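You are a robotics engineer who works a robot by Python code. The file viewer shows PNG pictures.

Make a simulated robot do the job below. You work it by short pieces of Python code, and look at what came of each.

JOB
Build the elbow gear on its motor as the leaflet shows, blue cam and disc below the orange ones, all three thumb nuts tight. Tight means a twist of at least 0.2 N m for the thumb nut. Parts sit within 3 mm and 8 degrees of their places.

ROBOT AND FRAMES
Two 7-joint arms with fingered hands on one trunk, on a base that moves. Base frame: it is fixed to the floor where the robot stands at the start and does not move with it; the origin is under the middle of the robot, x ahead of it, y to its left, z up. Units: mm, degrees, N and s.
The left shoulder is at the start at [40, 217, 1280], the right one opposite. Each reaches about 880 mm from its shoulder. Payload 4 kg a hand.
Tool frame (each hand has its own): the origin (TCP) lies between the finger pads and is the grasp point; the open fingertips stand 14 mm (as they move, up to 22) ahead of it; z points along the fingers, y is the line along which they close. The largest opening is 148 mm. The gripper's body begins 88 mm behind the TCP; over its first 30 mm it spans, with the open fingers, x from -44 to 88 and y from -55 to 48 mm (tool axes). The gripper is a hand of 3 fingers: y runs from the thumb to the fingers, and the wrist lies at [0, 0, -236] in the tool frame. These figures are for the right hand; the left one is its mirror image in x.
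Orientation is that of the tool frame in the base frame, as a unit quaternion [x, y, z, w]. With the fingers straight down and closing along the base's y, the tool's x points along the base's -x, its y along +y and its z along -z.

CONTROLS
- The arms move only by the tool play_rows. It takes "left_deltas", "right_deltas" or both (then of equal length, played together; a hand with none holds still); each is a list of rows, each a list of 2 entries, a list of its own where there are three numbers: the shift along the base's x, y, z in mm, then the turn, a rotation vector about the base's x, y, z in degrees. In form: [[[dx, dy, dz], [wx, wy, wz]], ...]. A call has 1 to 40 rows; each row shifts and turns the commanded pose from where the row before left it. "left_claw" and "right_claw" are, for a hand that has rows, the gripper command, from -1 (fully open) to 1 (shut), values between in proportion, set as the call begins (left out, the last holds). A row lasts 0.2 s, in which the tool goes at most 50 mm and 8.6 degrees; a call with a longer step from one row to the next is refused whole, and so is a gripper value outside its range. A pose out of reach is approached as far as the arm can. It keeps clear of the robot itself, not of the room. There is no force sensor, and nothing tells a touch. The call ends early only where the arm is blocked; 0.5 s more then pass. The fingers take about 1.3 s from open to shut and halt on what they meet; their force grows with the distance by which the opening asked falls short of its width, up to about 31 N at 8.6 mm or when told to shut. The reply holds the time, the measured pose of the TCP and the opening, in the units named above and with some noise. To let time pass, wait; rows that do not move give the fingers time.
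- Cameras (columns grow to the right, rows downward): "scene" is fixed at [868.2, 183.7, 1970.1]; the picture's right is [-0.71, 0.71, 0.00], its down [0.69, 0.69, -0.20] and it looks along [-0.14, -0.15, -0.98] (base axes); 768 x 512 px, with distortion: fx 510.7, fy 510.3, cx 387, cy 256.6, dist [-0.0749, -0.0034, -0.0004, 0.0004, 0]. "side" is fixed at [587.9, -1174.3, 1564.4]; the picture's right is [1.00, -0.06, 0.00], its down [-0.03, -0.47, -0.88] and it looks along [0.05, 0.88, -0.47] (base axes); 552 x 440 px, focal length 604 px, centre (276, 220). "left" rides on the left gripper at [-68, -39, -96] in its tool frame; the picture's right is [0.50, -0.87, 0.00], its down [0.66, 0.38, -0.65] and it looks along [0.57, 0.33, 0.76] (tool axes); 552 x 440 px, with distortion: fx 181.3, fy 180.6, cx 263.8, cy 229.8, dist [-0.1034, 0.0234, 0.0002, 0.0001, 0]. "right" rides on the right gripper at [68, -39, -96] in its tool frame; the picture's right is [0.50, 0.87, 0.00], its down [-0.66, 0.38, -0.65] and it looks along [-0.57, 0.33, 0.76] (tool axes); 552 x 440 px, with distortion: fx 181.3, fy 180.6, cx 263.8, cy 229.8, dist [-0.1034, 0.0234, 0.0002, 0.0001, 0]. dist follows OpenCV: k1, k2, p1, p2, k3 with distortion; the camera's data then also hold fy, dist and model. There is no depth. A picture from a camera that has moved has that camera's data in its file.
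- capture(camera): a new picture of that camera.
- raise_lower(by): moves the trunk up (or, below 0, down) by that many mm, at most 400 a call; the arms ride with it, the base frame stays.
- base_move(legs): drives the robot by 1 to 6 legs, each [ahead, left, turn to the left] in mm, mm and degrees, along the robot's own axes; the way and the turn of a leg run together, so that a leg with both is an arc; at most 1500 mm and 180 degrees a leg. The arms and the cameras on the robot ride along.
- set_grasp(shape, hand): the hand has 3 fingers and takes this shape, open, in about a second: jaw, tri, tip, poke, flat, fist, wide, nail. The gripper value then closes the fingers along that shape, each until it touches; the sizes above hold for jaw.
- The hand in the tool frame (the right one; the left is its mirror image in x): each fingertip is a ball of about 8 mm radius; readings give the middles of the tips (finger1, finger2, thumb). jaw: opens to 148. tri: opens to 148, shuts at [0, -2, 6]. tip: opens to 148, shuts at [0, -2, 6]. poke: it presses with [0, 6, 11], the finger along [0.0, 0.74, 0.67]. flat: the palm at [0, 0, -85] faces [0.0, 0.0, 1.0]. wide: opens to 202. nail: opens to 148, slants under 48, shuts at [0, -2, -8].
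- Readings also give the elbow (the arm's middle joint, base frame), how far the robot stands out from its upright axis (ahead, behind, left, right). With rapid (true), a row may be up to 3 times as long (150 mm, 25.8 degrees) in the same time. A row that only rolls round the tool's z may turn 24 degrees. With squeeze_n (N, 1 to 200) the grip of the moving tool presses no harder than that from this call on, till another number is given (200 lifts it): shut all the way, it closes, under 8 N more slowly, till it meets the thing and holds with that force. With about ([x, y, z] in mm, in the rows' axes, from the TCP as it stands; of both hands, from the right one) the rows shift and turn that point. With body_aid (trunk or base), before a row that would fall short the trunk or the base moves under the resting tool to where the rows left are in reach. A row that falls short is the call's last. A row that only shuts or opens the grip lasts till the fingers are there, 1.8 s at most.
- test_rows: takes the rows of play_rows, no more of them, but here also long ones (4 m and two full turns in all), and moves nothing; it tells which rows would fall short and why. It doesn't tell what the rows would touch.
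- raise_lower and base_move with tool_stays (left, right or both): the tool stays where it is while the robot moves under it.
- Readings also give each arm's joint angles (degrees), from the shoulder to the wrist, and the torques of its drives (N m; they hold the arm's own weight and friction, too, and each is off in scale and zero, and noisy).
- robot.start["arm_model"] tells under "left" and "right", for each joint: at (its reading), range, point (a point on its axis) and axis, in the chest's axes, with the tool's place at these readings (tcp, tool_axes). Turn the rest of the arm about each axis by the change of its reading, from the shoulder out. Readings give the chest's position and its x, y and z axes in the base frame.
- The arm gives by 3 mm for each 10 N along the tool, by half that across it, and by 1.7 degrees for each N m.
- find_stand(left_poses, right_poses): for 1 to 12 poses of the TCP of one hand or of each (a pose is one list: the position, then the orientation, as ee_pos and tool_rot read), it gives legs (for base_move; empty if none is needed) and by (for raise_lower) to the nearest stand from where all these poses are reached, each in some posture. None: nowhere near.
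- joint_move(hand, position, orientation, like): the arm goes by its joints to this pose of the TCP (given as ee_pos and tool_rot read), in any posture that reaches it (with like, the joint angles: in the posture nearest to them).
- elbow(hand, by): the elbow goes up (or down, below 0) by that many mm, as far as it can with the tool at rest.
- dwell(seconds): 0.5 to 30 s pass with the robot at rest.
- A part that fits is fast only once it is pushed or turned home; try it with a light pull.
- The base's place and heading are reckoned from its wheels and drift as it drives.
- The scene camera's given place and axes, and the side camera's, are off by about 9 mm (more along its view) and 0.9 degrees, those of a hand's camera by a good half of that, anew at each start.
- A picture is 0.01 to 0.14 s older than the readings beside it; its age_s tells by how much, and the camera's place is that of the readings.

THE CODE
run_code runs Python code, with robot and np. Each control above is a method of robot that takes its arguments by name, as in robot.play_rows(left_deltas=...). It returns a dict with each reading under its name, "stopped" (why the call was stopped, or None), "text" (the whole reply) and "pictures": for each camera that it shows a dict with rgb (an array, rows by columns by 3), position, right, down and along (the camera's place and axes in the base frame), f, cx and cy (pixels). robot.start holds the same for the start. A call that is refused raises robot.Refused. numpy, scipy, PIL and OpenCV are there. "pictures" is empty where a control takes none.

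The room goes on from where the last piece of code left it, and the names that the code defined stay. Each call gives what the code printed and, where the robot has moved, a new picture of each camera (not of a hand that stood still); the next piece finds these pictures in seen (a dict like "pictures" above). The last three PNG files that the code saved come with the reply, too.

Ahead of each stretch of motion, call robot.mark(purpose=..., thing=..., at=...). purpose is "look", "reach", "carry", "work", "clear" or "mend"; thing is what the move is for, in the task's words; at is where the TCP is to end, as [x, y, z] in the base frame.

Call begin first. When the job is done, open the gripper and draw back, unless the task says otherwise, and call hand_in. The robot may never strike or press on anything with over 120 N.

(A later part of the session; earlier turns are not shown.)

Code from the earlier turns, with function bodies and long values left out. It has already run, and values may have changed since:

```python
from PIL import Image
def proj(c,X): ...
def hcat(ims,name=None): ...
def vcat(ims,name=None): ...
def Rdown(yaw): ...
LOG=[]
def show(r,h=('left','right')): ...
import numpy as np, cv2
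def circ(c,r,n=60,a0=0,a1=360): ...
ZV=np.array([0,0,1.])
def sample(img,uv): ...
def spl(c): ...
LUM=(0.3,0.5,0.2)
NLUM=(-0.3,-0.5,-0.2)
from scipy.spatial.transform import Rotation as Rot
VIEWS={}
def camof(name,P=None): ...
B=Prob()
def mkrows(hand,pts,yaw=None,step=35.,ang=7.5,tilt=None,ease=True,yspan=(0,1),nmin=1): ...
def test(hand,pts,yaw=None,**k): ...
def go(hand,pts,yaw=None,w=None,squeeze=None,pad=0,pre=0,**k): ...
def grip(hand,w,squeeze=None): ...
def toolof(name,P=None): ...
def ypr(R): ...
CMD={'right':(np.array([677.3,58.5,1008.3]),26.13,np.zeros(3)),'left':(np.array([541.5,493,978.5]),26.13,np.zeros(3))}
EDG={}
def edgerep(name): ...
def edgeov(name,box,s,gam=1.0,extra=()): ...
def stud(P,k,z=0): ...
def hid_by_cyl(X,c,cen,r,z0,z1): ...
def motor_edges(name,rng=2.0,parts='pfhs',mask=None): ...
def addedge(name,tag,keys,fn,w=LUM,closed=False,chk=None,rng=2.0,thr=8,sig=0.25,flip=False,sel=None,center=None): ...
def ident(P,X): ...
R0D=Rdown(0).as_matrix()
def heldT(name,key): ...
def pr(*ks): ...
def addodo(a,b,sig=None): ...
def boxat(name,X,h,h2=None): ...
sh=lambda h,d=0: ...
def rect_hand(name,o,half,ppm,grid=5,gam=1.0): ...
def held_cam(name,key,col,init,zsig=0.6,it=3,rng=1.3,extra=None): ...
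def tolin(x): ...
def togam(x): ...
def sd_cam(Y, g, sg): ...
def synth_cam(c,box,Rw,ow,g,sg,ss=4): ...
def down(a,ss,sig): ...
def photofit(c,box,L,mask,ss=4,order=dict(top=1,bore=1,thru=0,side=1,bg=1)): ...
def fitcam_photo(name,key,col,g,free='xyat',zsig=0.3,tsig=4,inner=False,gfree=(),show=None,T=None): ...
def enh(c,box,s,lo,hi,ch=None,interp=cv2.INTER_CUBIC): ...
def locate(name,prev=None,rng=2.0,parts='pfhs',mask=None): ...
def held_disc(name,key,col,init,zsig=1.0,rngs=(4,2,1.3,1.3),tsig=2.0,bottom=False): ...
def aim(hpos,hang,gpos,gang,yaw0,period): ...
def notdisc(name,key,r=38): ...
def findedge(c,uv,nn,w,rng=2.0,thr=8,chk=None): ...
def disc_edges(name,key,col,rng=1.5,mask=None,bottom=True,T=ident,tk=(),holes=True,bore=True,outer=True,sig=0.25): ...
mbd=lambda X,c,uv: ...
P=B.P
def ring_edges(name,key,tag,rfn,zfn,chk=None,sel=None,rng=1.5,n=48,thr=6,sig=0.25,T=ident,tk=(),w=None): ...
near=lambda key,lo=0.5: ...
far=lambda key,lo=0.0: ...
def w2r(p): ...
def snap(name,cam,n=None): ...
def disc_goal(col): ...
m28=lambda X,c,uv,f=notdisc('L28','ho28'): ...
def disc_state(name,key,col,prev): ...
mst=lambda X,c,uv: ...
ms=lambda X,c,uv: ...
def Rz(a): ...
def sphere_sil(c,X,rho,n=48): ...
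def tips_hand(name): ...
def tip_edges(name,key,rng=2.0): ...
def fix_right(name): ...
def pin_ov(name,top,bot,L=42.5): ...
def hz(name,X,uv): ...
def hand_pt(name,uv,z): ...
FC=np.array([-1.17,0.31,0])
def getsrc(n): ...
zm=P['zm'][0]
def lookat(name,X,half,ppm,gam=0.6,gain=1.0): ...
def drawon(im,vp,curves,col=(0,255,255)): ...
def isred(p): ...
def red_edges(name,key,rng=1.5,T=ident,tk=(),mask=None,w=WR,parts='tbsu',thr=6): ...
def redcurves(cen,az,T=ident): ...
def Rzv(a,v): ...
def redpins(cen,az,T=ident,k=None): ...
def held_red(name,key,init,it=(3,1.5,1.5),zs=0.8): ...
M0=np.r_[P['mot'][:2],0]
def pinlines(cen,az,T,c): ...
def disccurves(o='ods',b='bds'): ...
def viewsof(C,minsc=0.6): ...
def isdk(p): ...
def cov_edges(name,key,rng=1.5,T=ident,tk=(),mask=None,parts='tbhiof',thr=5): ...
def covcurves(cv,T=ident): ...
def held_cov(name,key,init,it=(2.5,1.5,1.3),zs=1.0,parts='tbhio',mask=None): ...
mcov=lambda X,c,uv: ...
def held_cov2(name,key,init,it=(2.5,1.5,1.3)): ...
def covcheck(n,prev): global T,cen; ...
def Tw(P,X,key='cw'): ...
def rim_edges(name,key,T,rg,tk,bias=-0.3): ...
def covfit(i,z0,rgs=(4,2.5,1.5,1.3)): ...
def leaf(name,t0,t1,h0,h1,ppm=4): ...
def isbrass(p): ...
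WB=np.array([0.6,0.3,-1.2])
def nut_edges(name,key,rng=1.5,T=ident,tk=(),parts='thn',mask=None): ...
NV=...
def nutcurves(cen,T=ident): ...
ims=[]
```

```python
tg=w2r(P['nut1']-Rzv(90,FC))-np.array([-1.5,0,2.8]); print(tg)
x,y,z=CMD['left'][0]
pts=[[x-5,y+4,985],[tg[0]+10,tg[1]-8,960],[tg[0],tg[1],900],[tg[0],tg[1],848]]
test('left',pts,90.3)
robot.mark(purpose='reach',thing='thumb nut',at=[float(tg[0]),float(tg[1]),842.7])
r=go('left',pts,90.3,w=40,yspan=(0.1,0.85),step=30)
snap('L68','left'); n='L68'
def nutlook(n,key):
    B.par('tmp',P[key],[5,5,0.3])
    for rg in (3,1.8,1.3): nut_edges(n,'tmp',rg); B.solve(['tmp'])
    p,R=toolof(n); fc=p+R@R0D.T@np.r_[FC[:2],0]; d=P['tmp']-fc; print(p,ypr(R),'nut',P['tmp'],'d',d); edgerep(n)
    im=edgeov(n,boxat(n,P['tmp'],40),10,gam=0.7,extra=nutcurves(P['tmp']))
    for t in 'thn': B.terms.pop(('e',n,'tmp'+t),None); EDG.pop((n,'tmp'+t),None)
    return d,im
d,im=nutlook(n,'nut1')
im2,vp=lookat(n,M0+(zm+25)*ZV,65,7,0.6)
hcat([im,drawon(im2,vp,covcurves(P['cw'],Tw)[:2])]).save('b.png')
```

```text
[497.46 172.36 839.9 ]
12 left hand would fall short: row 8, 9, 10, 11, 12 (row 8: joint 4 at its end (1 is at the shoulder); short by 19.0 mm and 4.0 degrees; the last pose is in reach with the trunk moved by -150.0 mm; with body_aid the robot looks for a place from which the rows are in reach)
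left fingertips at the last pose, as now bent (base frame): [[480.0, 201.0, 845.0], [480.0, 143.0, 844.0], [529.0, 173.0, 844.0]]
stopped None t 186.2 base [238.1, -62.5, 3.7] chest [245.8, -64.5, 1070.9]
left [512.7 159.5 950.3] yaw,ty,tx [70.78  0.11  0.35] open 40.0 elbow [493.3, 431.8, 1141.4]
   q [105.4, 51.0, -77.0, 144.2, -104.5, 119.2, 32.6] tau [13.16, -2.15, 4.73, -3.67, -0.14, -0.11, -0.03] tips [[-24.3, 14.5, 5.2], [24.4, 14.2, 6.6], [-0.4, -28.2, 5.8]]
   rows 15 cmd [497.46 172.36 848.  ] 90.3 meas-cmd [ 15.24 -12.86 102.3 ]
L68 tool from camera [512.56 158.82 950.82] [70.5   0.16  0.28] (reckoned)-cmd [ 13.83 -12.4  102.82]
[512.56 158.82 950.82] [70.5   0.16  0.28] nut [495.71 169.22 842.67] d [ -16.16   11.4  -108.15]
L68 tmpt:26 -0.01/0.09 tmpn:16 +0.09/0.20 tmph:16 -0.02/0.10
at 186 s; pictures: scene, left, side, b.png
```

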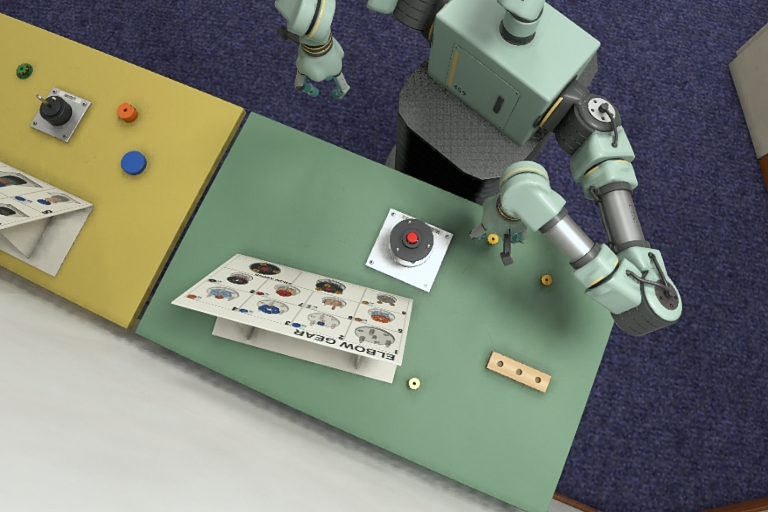

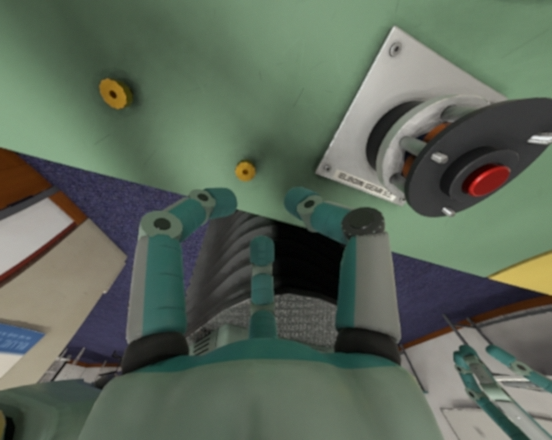

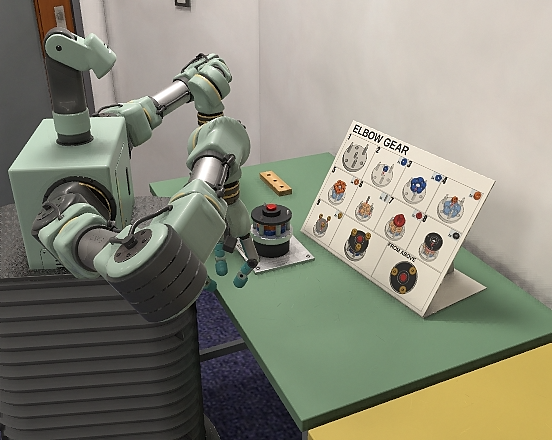

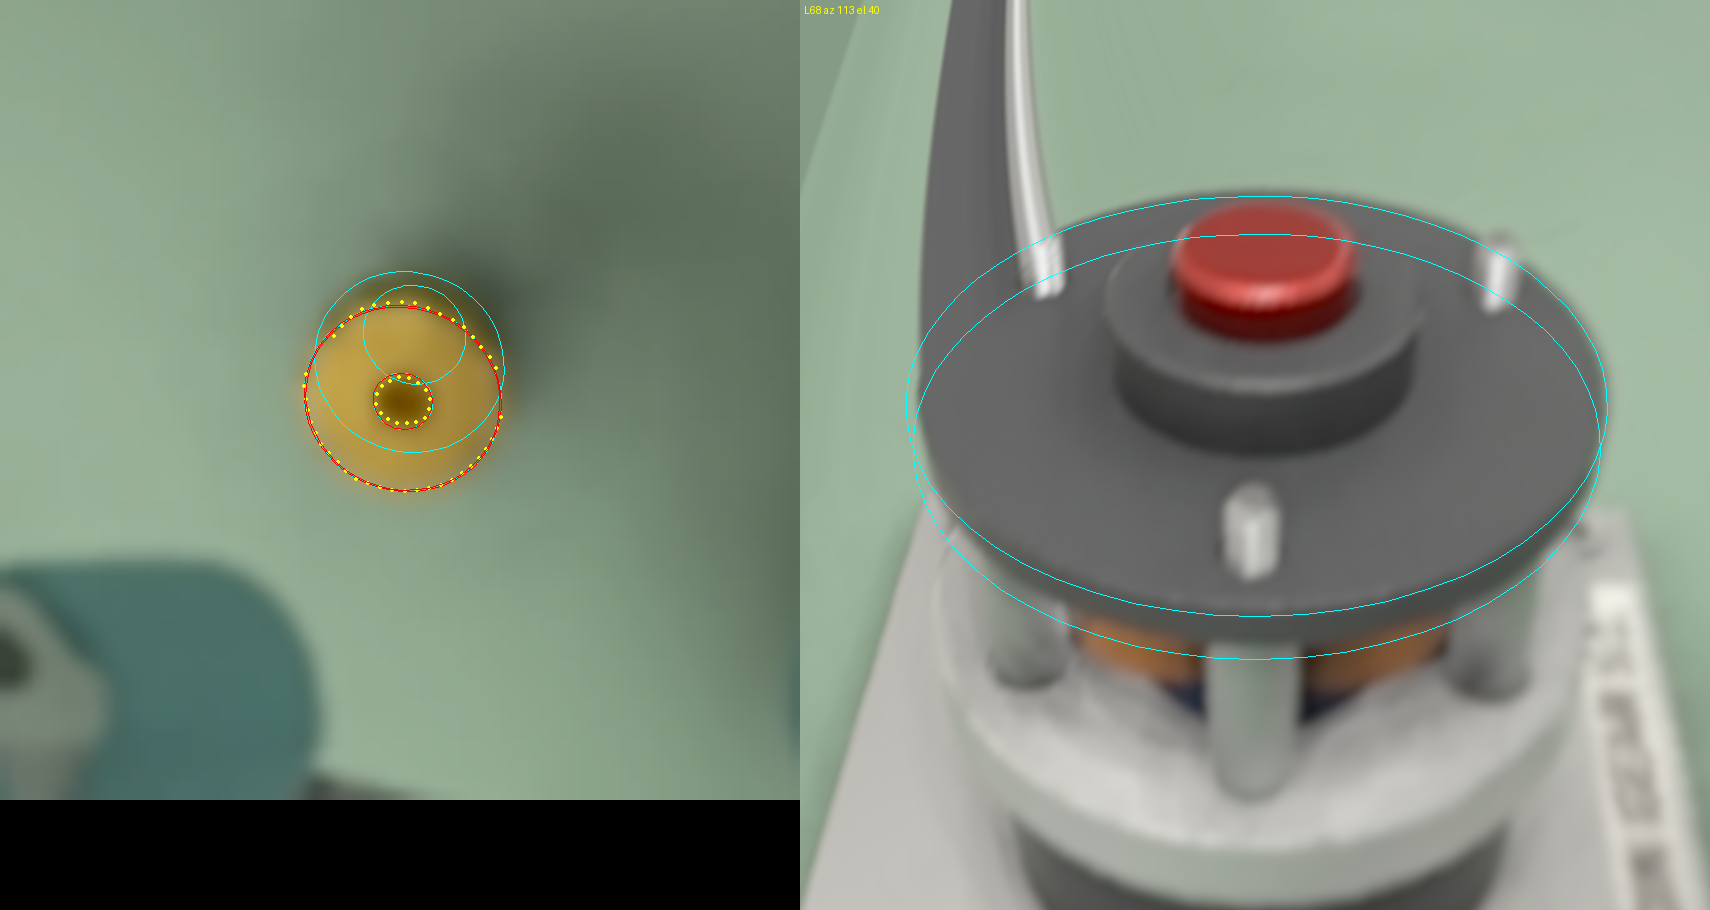

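```python
print(LOG[-1]['text'][:900]); print([k for k in LOG[-1]])
am=robot.start['arm_model']['left']; print(am if len(str(am))<1500 else str(am)[:1500])
def pose(p,yaw,tilt=(0,0,0)): return [float(v) for v in p]+[float(v) for v in (Rot.from_rotvec(np.radians(tilt))*Rdown(yaw)).as_quat()]
for nm,ps in (('n1',[pose((497.5,172.4,843),90),pose((497.5,172.4,900),90)]),('n2',[pose((481,324,843),90),pose((481,324,900),90)]),('n3',[pose((856,268,843),150)])):
    print(nm,robot.find_stand(left_poses=ps)['text'])
```

```text
clock: 186.2
left_ee_pos: [512.7, 159.5, 950.3]
left_tool_rot: [-0.579, 0.815, 0.003, 0.001]
left_opening: 40.0
left_shape: jaw
left_fingertips: [[-24.3, 14.5, 5.2], [24.4, 14.2, 6.6], [-0.4, -28.2, 5.8]]
left_joint angles: [105.4, 51.0, -77.0, 144.2, -104.5, 119.2, 32.6]
left_joint torques: [13.16, -2.15, 4.73, -3.67, -0.14, -0.11, -0.03]
left_elbow: [493.3, 431.8, 1141.4]
left hand out of reach, approached as far as the arm can: row 10 (row 10: joint 4 at its end (1 is at the shoulder); short by 19.0 mm and 5.0 degrees)
right_ee_pos: [549.0, -308.6, 989.6]
right_tool_rot: [-0.569, 0.823, 0.003, -0.002]
right_opening: 32.8
right_shape: jaw
right_fingertips: [[21.7, 12.5, 5.8], [-22.1, 11.9, 6.4], [0.4, -25.7, 6.0]]
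right_joint angles: [122.1, 62.0, -89.9, 137.8, -99.6, 120.6, 60.8]
right_joint torques: [7.63, -6.3, 4.65, -5.58, -0.02, 0.04, -0.29]
right_elbow: [482.2, -574.4, 1173.9]
le
['stopped', 'text', 'clock', 'left_ee_pos', 'left_tool_rot', 'left_opening', 'left_shape', 'left_fingertips', 'left_joint angles', 'left_joint torques', 'left_elbow', 'left hand out of reach, approached as far as the arm can', 'right_ee_pos', 'right_tool_rot', 'right_opening', 'right_shape', 'right_fingertips', 'right_joint angles', 'right_joint torques', 'right_elbow', "left joints allow a turn about the tool's z of", 'trunk travel left (down, up)', 'robot x, y, heading', 'stands out', 'chest position', 'chest axes', 'cmd']
{'at': [118.42, 52.52, -107.67, 86.56, -113.58, 118.41, -97.69], 'range': [[-66.0, 170.0], [-23.0, 147.0], [-147.0, 147.0], [2.0, 144.0], [-164.0, 164.0], [-164.0, 164.0], [-172.0, 172.0]], 'point': [[34.1, 145.0, 1.1], [34.1, 215.2, 1.2], [92.6, 302.1, 33.3], [253.4, 487.5, 111.1], [342.6, 465.1, 129.7], [501.2, 364.8, 151.2], [501.7, 364.8, 96.2]], 'axis': [[0.0, -1.0, -0.0011], [-0.4799, -0.001, 0.8773], [-0.5338, -0.7933, -0.2928], [0.2459, 0.1857, -0.9513], [-0.8396, 0.5312, -0.1133], [-0.1208, 0.8574, 0.5002], [-0.0089, -0.0013, 1.0]], 'slides': [False, False, False, False, False, False, False], 'tcp': [503.3, 365.1, -84.5], 'tool_axes': [[-1.0, -0.0005, -0.0089], [-0.0005, 1.0, 0.0013], [0.0089, 0.0013, -1.0]]}
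n1 legs: [[-75.0, 0.0, 0.0]]
by: 0.0
n2 legs: []
by: 0.0
n3 legs: [[0.0, 0.0, -30.0]]
by: 0.0
at 186 s; pictures: scene, side
```

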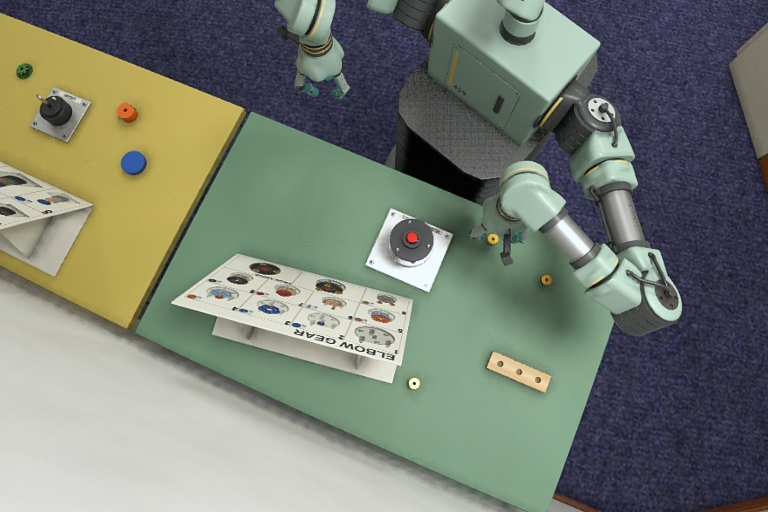

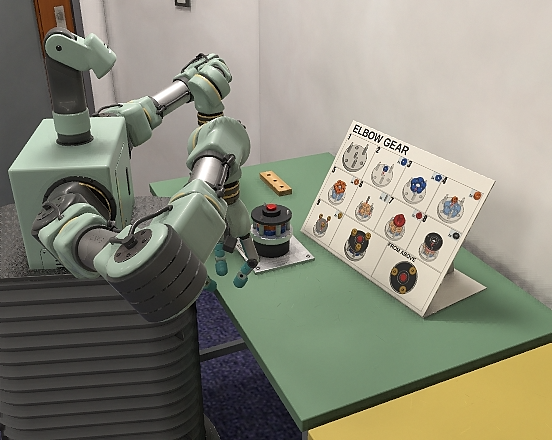

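```python
robot.mark(purpose='reach',thing='thumb nut',at=[497.5,172.4,842.7])
r=robot.base_move(legs=[[-70,0,0]],tool_stays='left'); show(r,'left'); print(r['text'][:300])
```

```text
stopped None t 188.2 base [169.0, -68.3, 3.3] chest [173.6, -68.6, 1070.4]
left [511.8 159.3 949.9] yaw,ty,tx [70.62  0.11  0.35] open 40.0 elbow [432.8, 422.3, 1145.6]
   q [105.7, 49.3, -83.9, 130.6, -111.3, 119.9, 19.4] tau [15.24, -2.09, 5.66, -3.1, -0.18, -0.11, -0.11] tips [[-24.3, 14.5, 5.2], [24.4, 14.2, 6.6], [-0.4, -28.2, 5.8]]
clock: 188.2
left_ee_pos: [511.8, 159.3, 949.9]
left_tool_rot: [-0.578, 0.816, 0.003, 0.001]
left_opening: 40.0
left_shape: jaw
left_fingertips: [[-24.3, 14.5, 5.2], [24.4, 14.2, 6.6], [-0.4, -28.2, 5.8]]
left_joint angles: [105.7, 49.3, -83.9, 130.6, -111.3, 119.9, 19.4]
left_joint torques: [15.24,
at 188 s; pictures: scene, right, side
```

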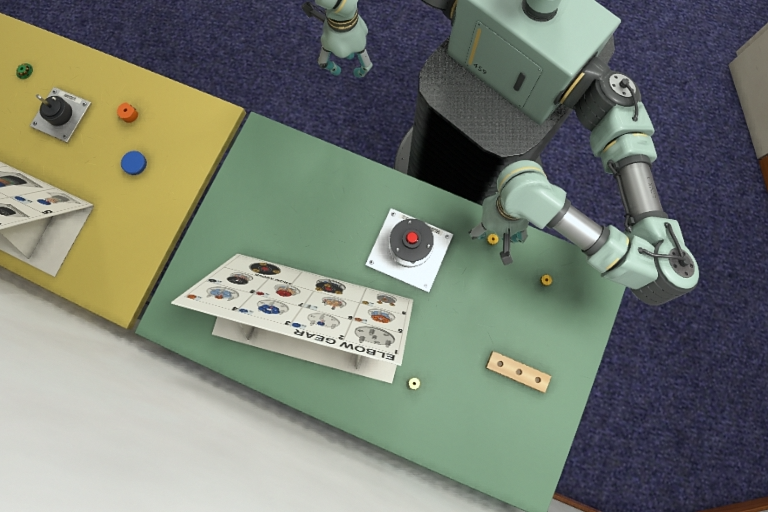

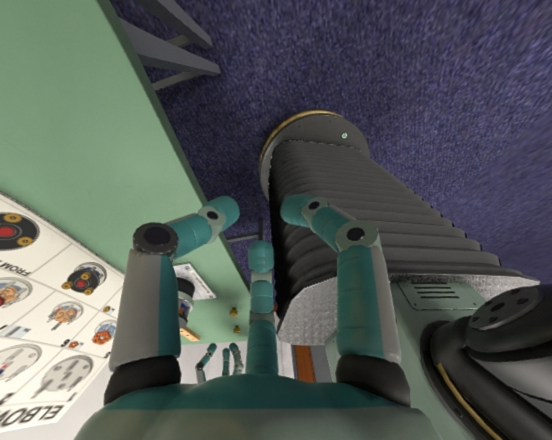

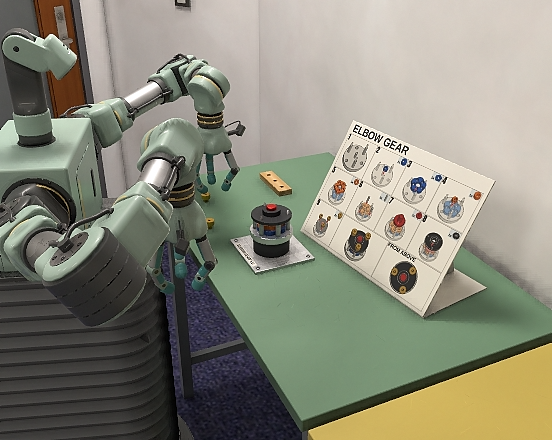

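```python
EP=3; B.par('ep3',P['ep2'].copy(),[3,3,0.5])
CMD['left']=(np.array(LOG[-1]['left_ee_pos'])-np.array([-1.5,0,2.6]),70.6,np.zeros(3)); CMD['right']=(np.array(LOG[-1]['right_ee_pos']),69.0,np.zeros(3)); LOG[-1]['cmd']=dict(CMD)
snap('L69','left'); n='L69'
mcw=lambda X,c,uv:~hid_by_cyl(X,c,M0,50,zm+31,zm+41)&~hid_by_cyl(X,c,M0,44,zm,zm+31)
for rg in (4,2.5,1.5):
    motor_edges(n,rg,'p',mcw); nut_edges(n,'nut1',rg); nut_edges(n,'nut2',rg); B.solve(['v_'+n,'ep3'])
pr('ep2','ep3'); edgerep(n); p,R=toolof(n); print(p,ypr(R),w2r(p)-CMD['left'][0])
def sgo(hand,pts,yaw=None,**k):
    kk={a:b for a,b in k.items() if a not in('w','squeeze','pad','pre')}
    rows,_=mkrows(hand,pts,yaw,**kk); t=robot.test_rows(**{hand+'_deltas':rows})['text']
    if 'every row is in reach' not in t: print('NOT MOVED:',t); raise RuntimeError('out of reach')
    return go(hand,pts,yaw,**k)
tg=CMD['left'][0]+(w2r(P['nut1']-Rzv(90,FC))-w2r(p)); print(tg)
test('left',[[tg[0],tg[1],910],[tg[0],tg[1],848]],90.3)
edgeov(n,(60,10,552,260),3).save('b.png')
```

```text
L69 tool from camera [512.37 157.7  950.54] [70.4   0.16  0.26] (reckoned)-cmd [-2.2  -0.46  3.24]
   ep2 [ 0.72 -1.83 -0.3 ] sd None
   ep3 [ 1.18 -2.17 -0.32] sd [0.54 0.51 0.05]
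L69 pl1:47 -0.17/0.37 pl2:50 -0.15/0.09 pl3:50 -0.21/0.17 nut1t:26 -0.11/0.12 nut1n:16 +0.18/0.19 nut1h:16 +0.05/0.19 nut2t:26 +0.10/0.14 nut2n:16 -0.23/0.23 nut2h:16 +0.06/0.15
[513.07 157.87 950.16] [70.33  0.33  0.5 ] [-2.01 -0.02  2.86]
[497.45 172.64 839.84]
4 every row is in reach
left fingertips at the last pose, as now bent (base frame): [[482.0, 197.0, 844.0], [482.0, 149.0, 844.0], [524.0, 173.0, 844.0]]
at 188 s; pictures: scene, side, b.png
```

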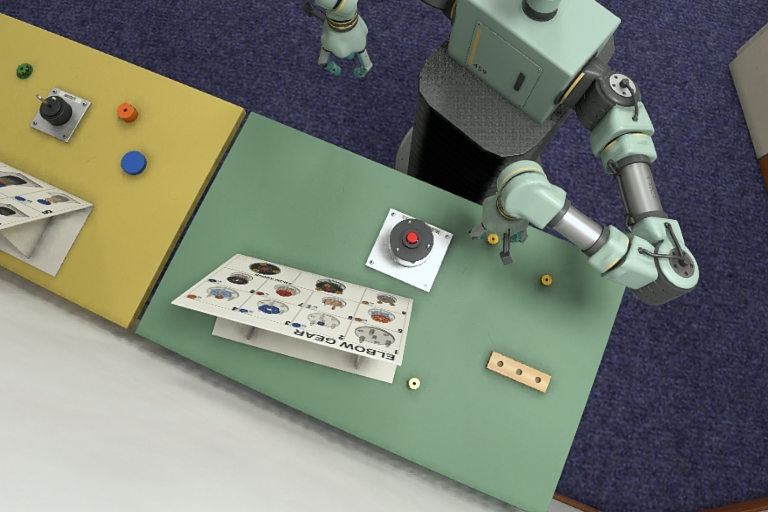

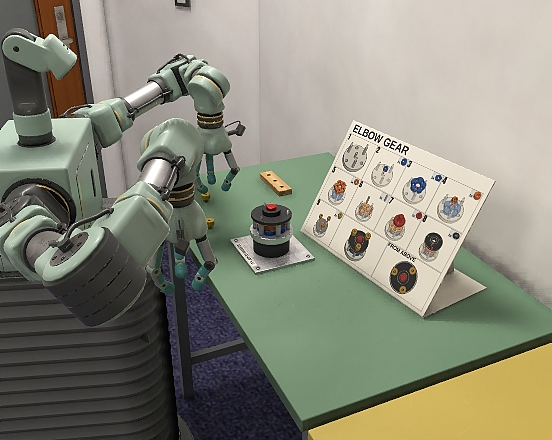

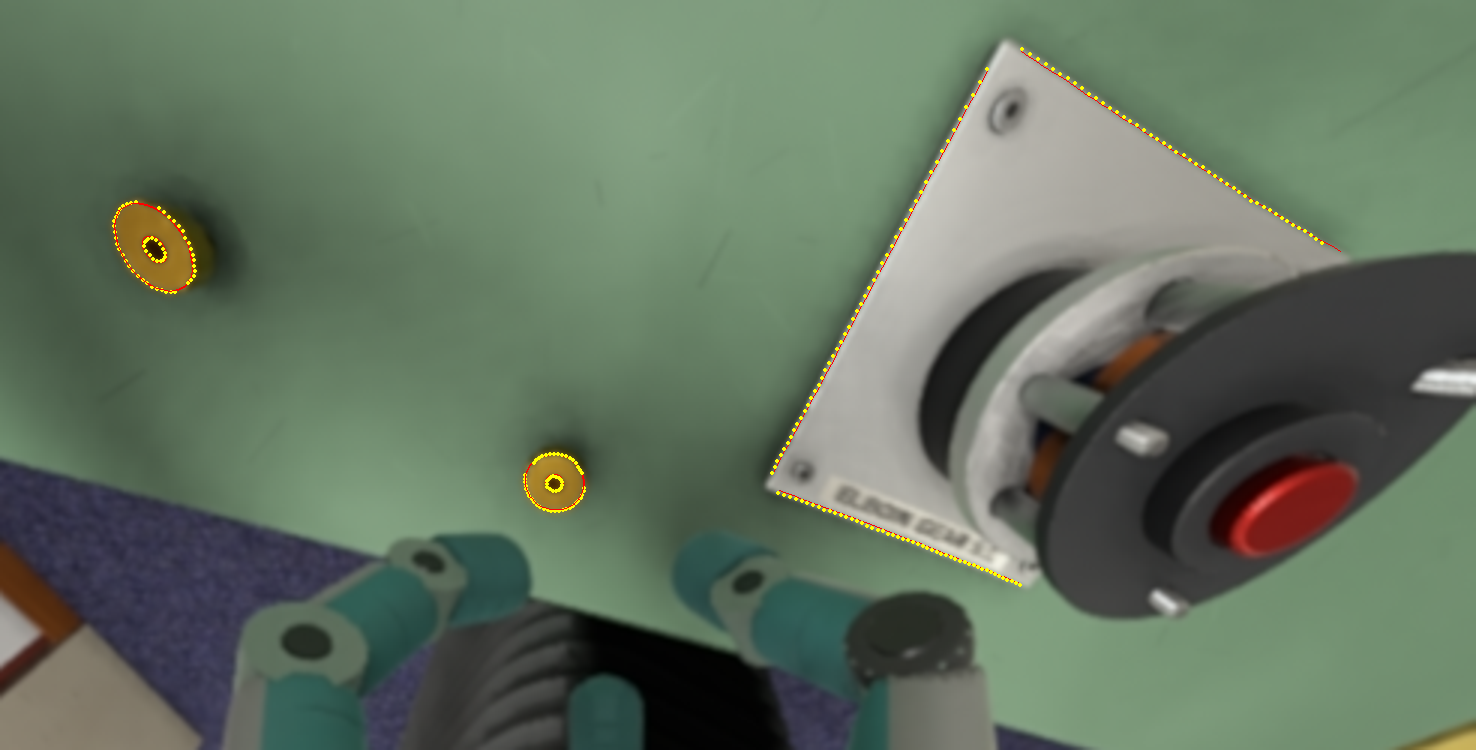

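```python
r=sgo('left',[[tg[0],tg[1],905],[tg[0],tg[1],848]],90.3,step=24,yspan=(0,0.8))
snap('L70','left'); n='L70'
d,im=nutlook(n,'nut1')
im2,vp=lookat(n,M0+(zm+25)*ZV,65,7,0.6)
hcat([im,im2]).save('b.png')
```

```text
stopped None t 189.8 base [169.2, -68.3, 3.3] chest [174.7, -66.8, 1069.3]
left [494.9 173.8 850.3] yaw,ty,tx [90.32  0.41  0.24] open 40.0 elbow [420.9, 442.5, 1077.3]
   q [90.9, 53.7, -87.0, 138.1, -123.7, 113.0, 44.2] tau [13.78, 0.42, 5.54, -1.41, -0.16, -0.12, -0.13] tips [[-24.3, 14.5, 5.2], [24.4, 14.2, 6.6], [-0.4, -28.2, 5.8]]
   rows 6 cmd [497.45 172.64 848.  ] 90.3 meas-cmd [-2.55  1.16  2.3 ]
L70 tool from camera [497.69 172.43 850.53] [89.93  0.55  0.38] (reckoned)-cmd [-1.63  1.11  2.53]
[497.69 172.43 850.53] [89.93  0.55  0.38] nut [497.49 169.63 842.7 ] d [ 0.12 -1.64 -7.83]
L70 tmpt:14 +0.03/0.20 tmpn:12 -0.15/0.31 tmph:16 +0.02/0.11
at 190 s; pictures: scene, left, side, b.png
```

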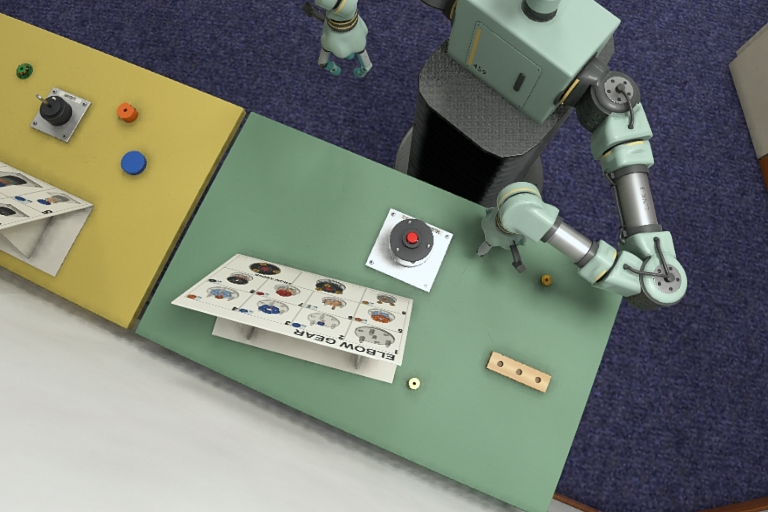

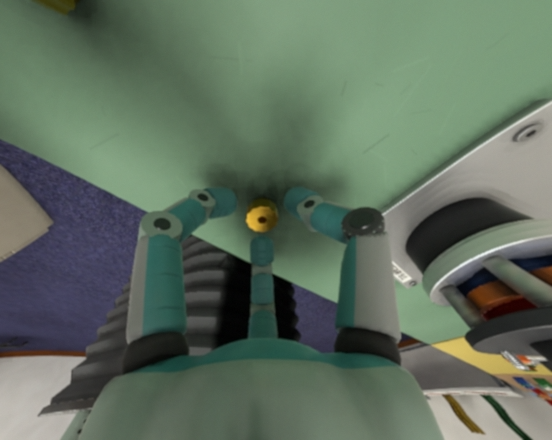

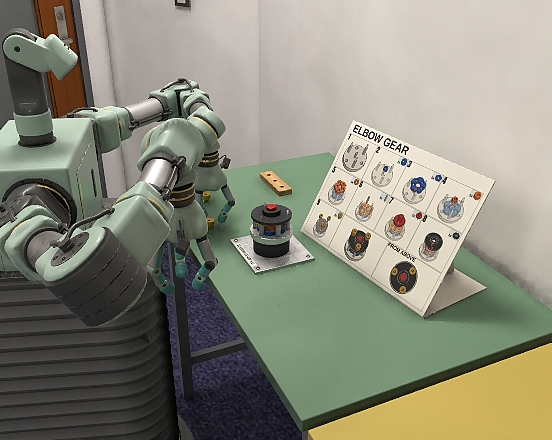

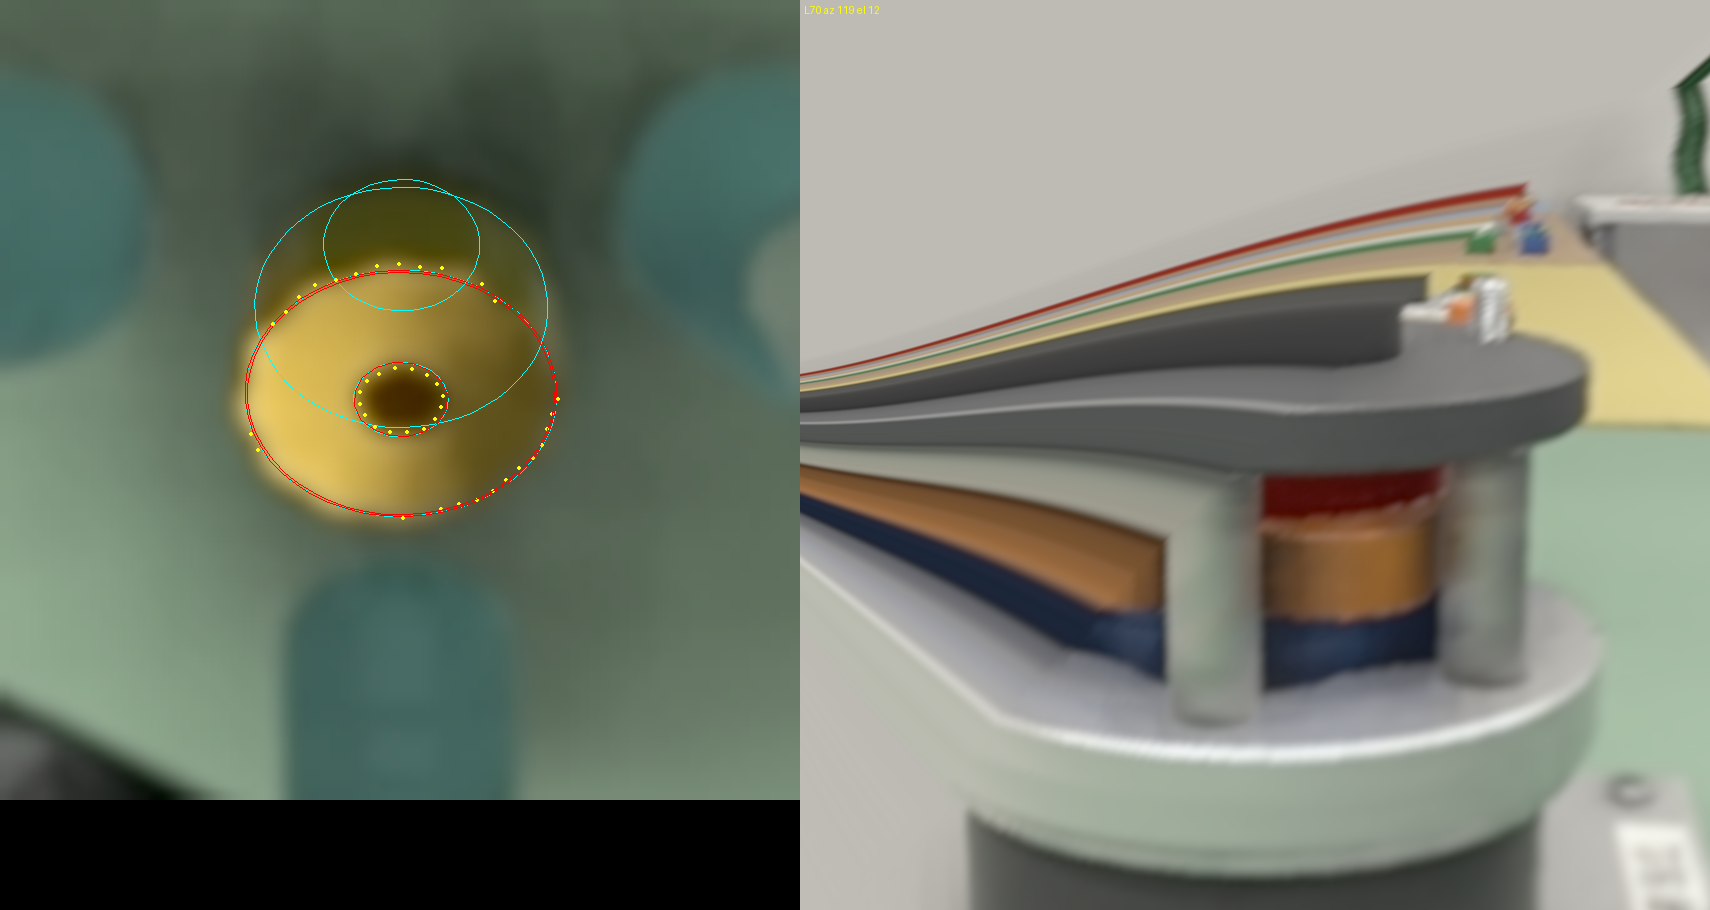

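```python
x,y,z=CMD['left'][0]
r=sgo('left',[[x+d[0],y+d[1],z-5.4]],step=4)
r=grip('left',0,7.5)
snap('L71','left'); n='L71'
def held_nut(name,key,init,zs=0.5,it=(2.5,1.5,1.3),parts='thn'):
    B.par(key,init,[4,4,zs]); B.par(key+'_t',[0,0],0.7); T=heldT(name,key)
    for rg in it: nut_edges(name,key,rg,T=T,tk=[key+'_t'],parts=parts); B.solve([key,key+'_t'])
    pr(key,key+'_t'); edgerep(name); return T
T=held_nut(n,'hn71',[FC[0],FC[1],-2.6])
edgeov(n,(226,180,298,252),11,gam=0.7,extra=nutcurves(P['hn71'],T)).save('b.png')
```

```text
stopped None t 190.6 base [169.2, -68.3, 3.3] chest [174.7, -66.9, 1069.3]
left [497.1 171.4 844.8] yaw,ty,tx [90.32  0.49  0.32] open 40.0 elbow [425.2, 438.1, 1071.6]
   q [90.2, 53.2, -87.3, 138.0, -124.5, 112.6, 44.8] tau [13.95, -0.33, 5.52, -1.18, -0.18, -0.13, -0.05] tips [[-24.3, 14.5, 5.2], [24.4, 14.2, 6.6], [-0.4, -28.2, 5.8]]
   rows 2 cmd [497.57 171.01 842.6 ] 90.3 meas-cmd [-0.47  0.39  2.2 ]
stopped None t 192.0 base [169.2, -68.3, 3.3] chest [174.7, -66.8, 1069.3]
left [495.7 171.6 844.3] yaw,ty,tx [90.32  0.49  0.32] open 21.2 elbow [422.6, 441.2, 1072.7]
   q [90.1, 53.4, -87.3, 138.0, -124.5, 112.6, 44.7] tau [14.14, 0.29, 5.79, -1.12, -0.09, -0.07, -0.07] tips [[-16.9, 9.5, 5.8], [16.5, 8.6, 6.6], [-0.3, -16.6, 6.1]]
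   rows 1 cmd [497.57 171.01 842.6 ] 90.3 meas-cmd [-1.87  0.59  1.7 ]
L71 tool from camera [497.69 169.71 845.87] [89.96  0.44  0.2 ] (reckoned)-cmd [-1.72  0.03  3.27]
   hn71 [-0.37  1.31 -2.32] sd [0.29 0.18 0.42]
   hn71_t [-0.02  0.63] sd [0.58 0.53]
L71 hn71t:22 +0.03/0.22 hn71n:9 -0.14/0.32 hn71h:16 -0.03/0.12
at 192 s; pictures: scene, left, side, b.png
```

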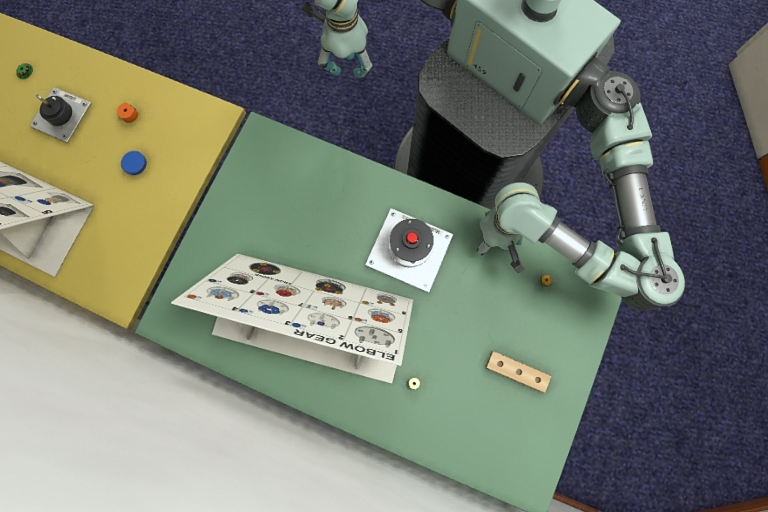

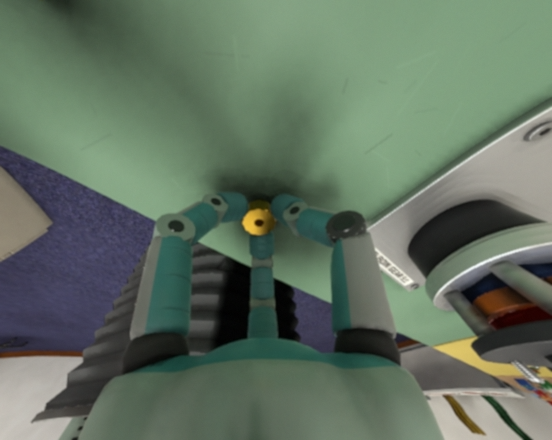

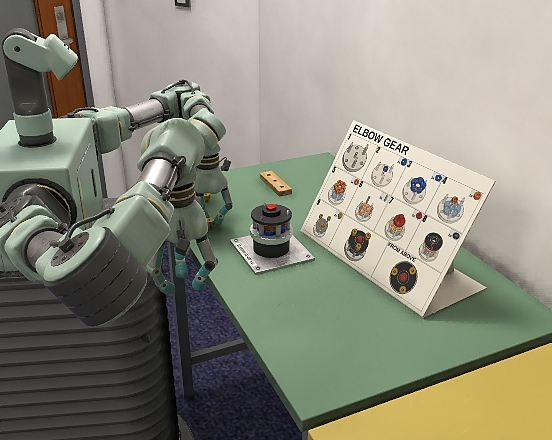

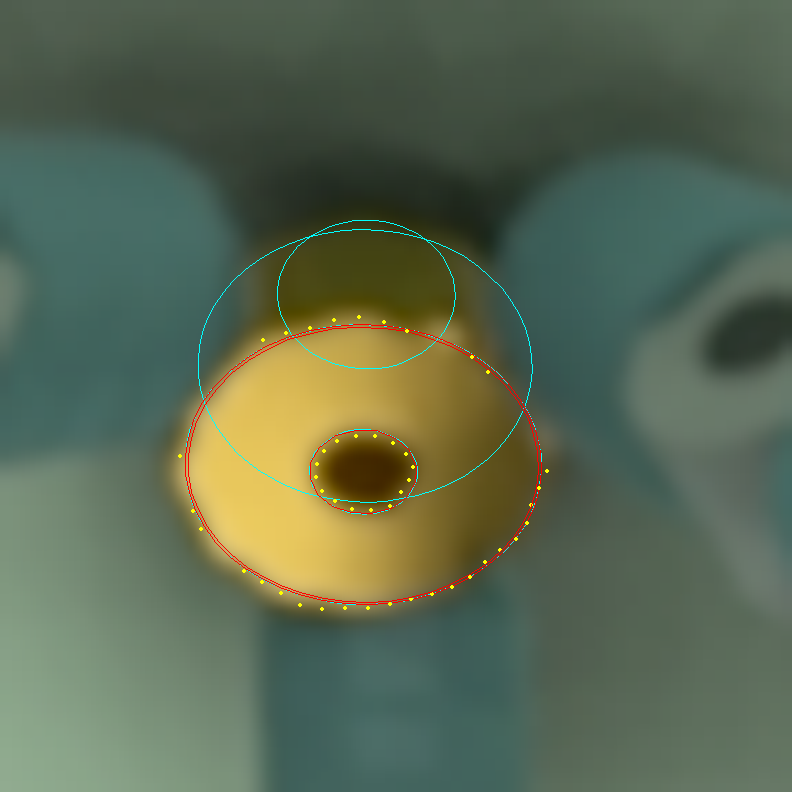

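```python
S2=stud(P,2,0); YW=203.
tg=w2r(S2-Rzv(YW-0.3,P['hn71']))-np.array([-1.8,0.3,0]); print(S2,tg)
robot.mark(purpose='carry',thing='thumb nut',at=[float(tg[0]),float(tg[1]),950])
x,y,z=CMD['left'][0]
r=sgo('left',[[x,y,935],[560,95,985],[tg[0],tg[1],995],[tg[0],tg[1],956.5]],YW,yspan=(0.08,0.9),step=30)
print(r["left joints allow a turn about the tool's z of"])
snap('L72','left'); snap('D72','side',16); n='L72'
def mtop(X,c,uv): return ~hid_by_cyl(X,c,M0,50,zm+31,zm+41)&~hid_by_cyl(X,c,M0,54,zm-12,zm)
def locate2(n,rng=3):
    B.solve(['v_'+n])
    for rg in (rng,1.5,1.3):
        motor_edges(n,rg,'p',mtop); rim_edges(n,'cw',Tw,rg,['cw_t']); B.solve(['v_'+n])
    p,R=toolof(n); print(n,'tool',p,ypr(R),'-cmd',w2r(p)-VIEWS[n]['read']['cmd']['left'][0],'sd',B.sd['v_'+n][:3]); return p,R
p,R=locate2(n)
T=held_nut(n,'hn72',P['hn71']); cen=T(P,P['hn72'][None])[0]; print('nut top - stud',cen-S2-zm*ZV)
studs=[circ(stud(P,k,zm+49.3),2.5) for k in range(3)]+[circ(stud(P,k,zm+39.5),3) for k in range(3)]
im,vp=lookat('D72',cen-15*ZV,45,8,0.6)
hcat([edgeov(n,(190,120,334,264),5,gam=0.7,extra=nutcurves(P['hn72'],T)+studs),drawon(im,vp,nutcurves(P['hn72'],T)+studs)]).save('b.png')
```

```text
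[623.28  19.49   0.  ] [623.23  22.29   0.  ]
stopped None t 197.4 base [169.2, -68.3, 3.3] chest [174.1, -66.5, 1069.8]
left [621.1  22.6 958.7] yaw,ty,tx [-157.04    0.16   -0.38] open 21.2 elbow [540.5, 277.2, 1111.9]
   q [95.2, 21.4, -73.3, 101.8, -131.9, 135.7, 141.0] tau [20.87, 0.6, 6.8, -1.52, 0.03, 0.04, -0.12] tips [[-17.0, 9.8, 4.9], [16.5, 8.6, 6.6], [-0.3, -16.6, 6.1]]
   rows 22 cmd [623.23  22.29 956.5 ] 203.0 meas-cmd [-2.13  0.31  2.2 ]
[320.0, -50.0]
L72 tool from camera [622.64  20.19 960.4 ] [-157.54    0.28   -0.42] (reckoned)-cmd [-1.6  -0.07  3.9 ]
L72 tool [622.34  19.9  957.86] [-157.41    0.13   -0.52] -cmd [-1.89 -0.36  1.36] sd [0.15 0.12 0.11]
   hn72 [-0.59  1.44 -2.62] sd [0.3  0.2  0.43]
   hn72_t [-0.12  0.06] sd [0.58 0.53]
L72 pl0:20 +0.23/0.07 pl2:50 -0.02/0.11 pl3:50 -0.10/0.11 cwt:31 -0.10/0.30 cwb:38 +0.12/0.32 hn72t:21 +0.01/0.15 hn72n:8 -0.37/0.47 hn72h:16 +0.28/0.22
nut top - stud [ 0.15 -0.72 73.68]
at 197 s; pictures: scene, left, side, b.png
```

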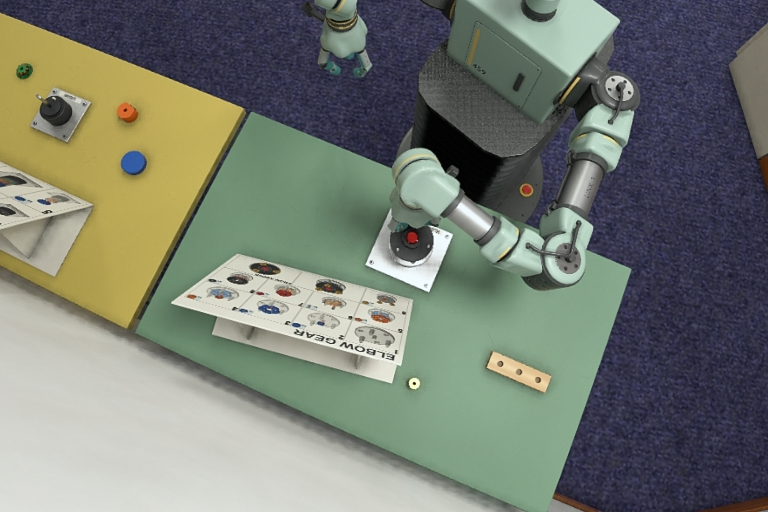

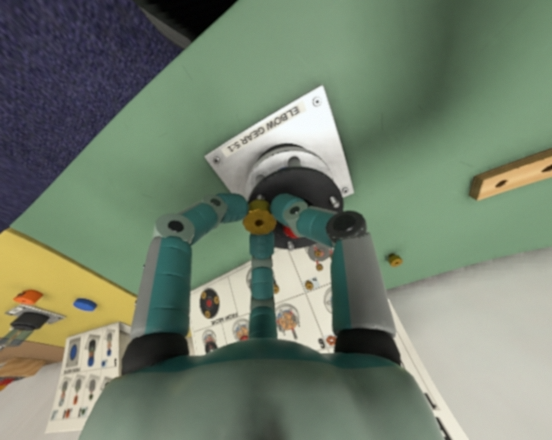

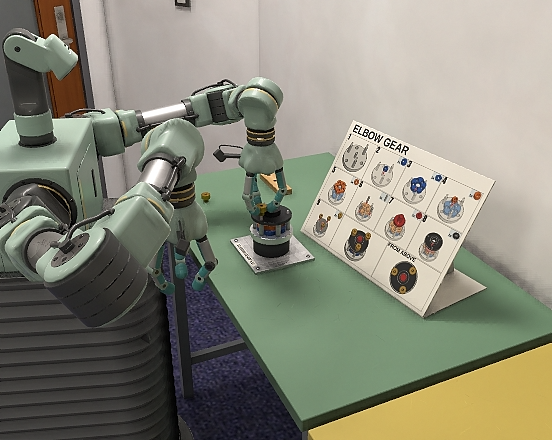

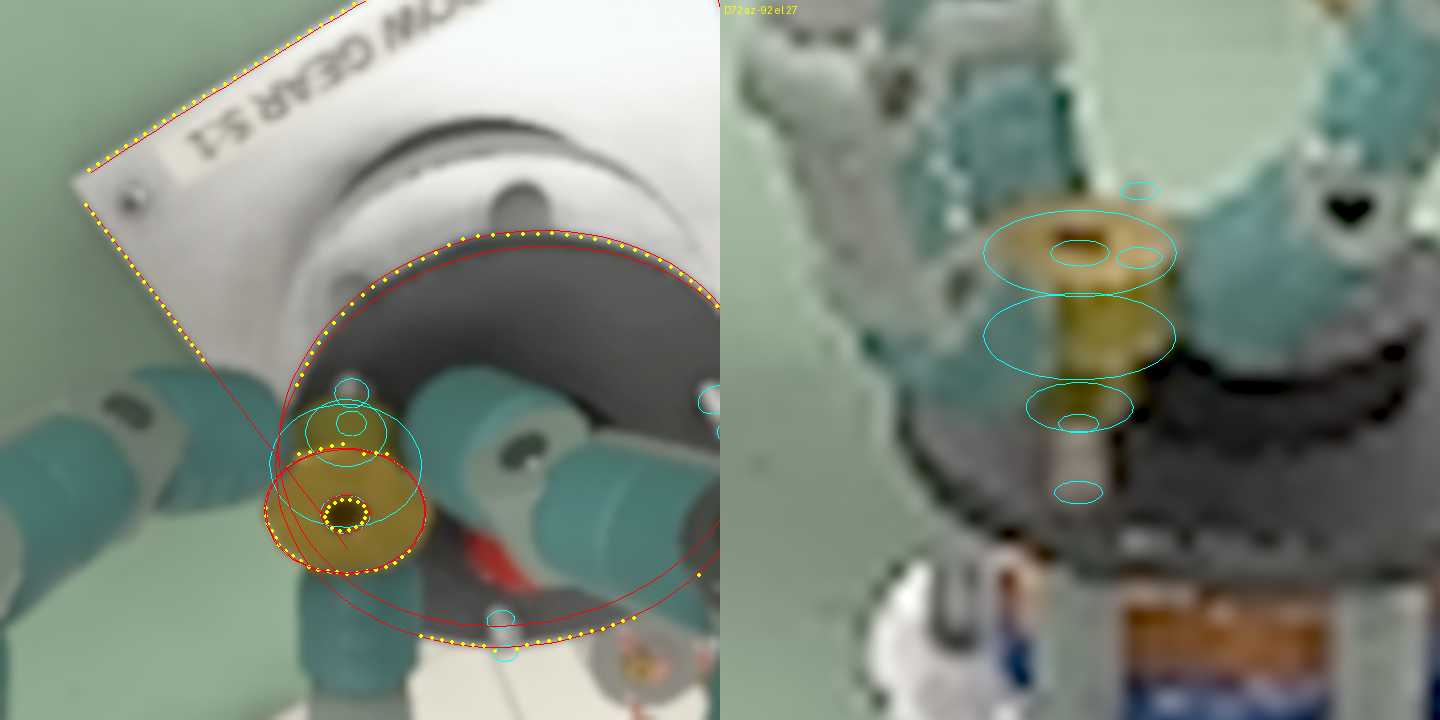

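```python
x,y,z=CMD['left'][0]
r=sgo('left',[[x+0.1,y+0.6,z-1.5],[x+0.1,y+0.6,z-5]],step=2)
def nutcheck(i,prev,S,zs=0.5):
    global cen,T
    n='L%d'%i; snap(n,'left'); snap('D%d'%i,'side',16); p,R=locate2(n)
    k='hn%d'%i; T=held_nut(n,k,P[prev],zs); cen=T(P,P[k][None])[0]; print('nut top - stud',cen-S-zm*ZV)
    im,vp=lookat('D%d'%i,S+(zm+55)*ZV,40,8,0.6)
    return hcat([edgeov(n,(222,170,302,250),8,gam=0.7,extra=nutcurves(P[k],T)+studs),im,drawon(im,vp,nutcurves(P[k],T)+studs)])
nutcheck(73,'hn72',S2).save('b.png')
```

```text
stopped None t 198.7 base [169.2, -68.3, 3.3] chest [174.1, -66.5, 1069.8]
left [621.4  22.7 953.5] yaw,ty,tx [-157.04    0.16   -0.38] open 21.2 elbow [537.5, 279.0, 1104.7]
   q [94.6, 21.7, -73.4, 102.2, -132.1, 135.3, 141.2] tau [19.76, 0.37, 6.67, -1.65, -0.01, 0.01, -0.08] tips [[-17.0, 9.8, 4.9], [16.5, 8.6, 6.6], [-0.3, -16.6, 6.1]]
   rows 4 cmd [623.33  22.89 951.5 ] 203.0 meas-cmd [-1.93 -0.19  2.  ]
L73 tool from camera [622.98  21.41 954.63] [-157.48    0.26   -0.46] (reckoned)-cmd [-1.36  0.55  3.13]
L73 tool [622.5   21.2  953.14] [-157.39    0.12   -0.52] -cmd [-1.84  0.34  1.64] sd [0.15 0.12 0.11]
   hn73 [-0.83  1.75 -3.  ] sd [0.3  0.2  0.43]
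   hn73_t [0.01 0.13] sd [0.58 0.54]
L73 pl0:19 +0.23/0.08 pl2:50 -0.03/0.14 pl3:50 -0.10/0.10 cwt:31 -0.07/0.38 cwb:38 +0.18/0.44 hn73t:21 +0.04/0.30 hn73n:8 -0.41/0.59 hn73h:16 +0.34/0.25
nut top - stud [ 0.65  0.38 68.58]
at 199 s; pictures: scene, left, side, b.png
```

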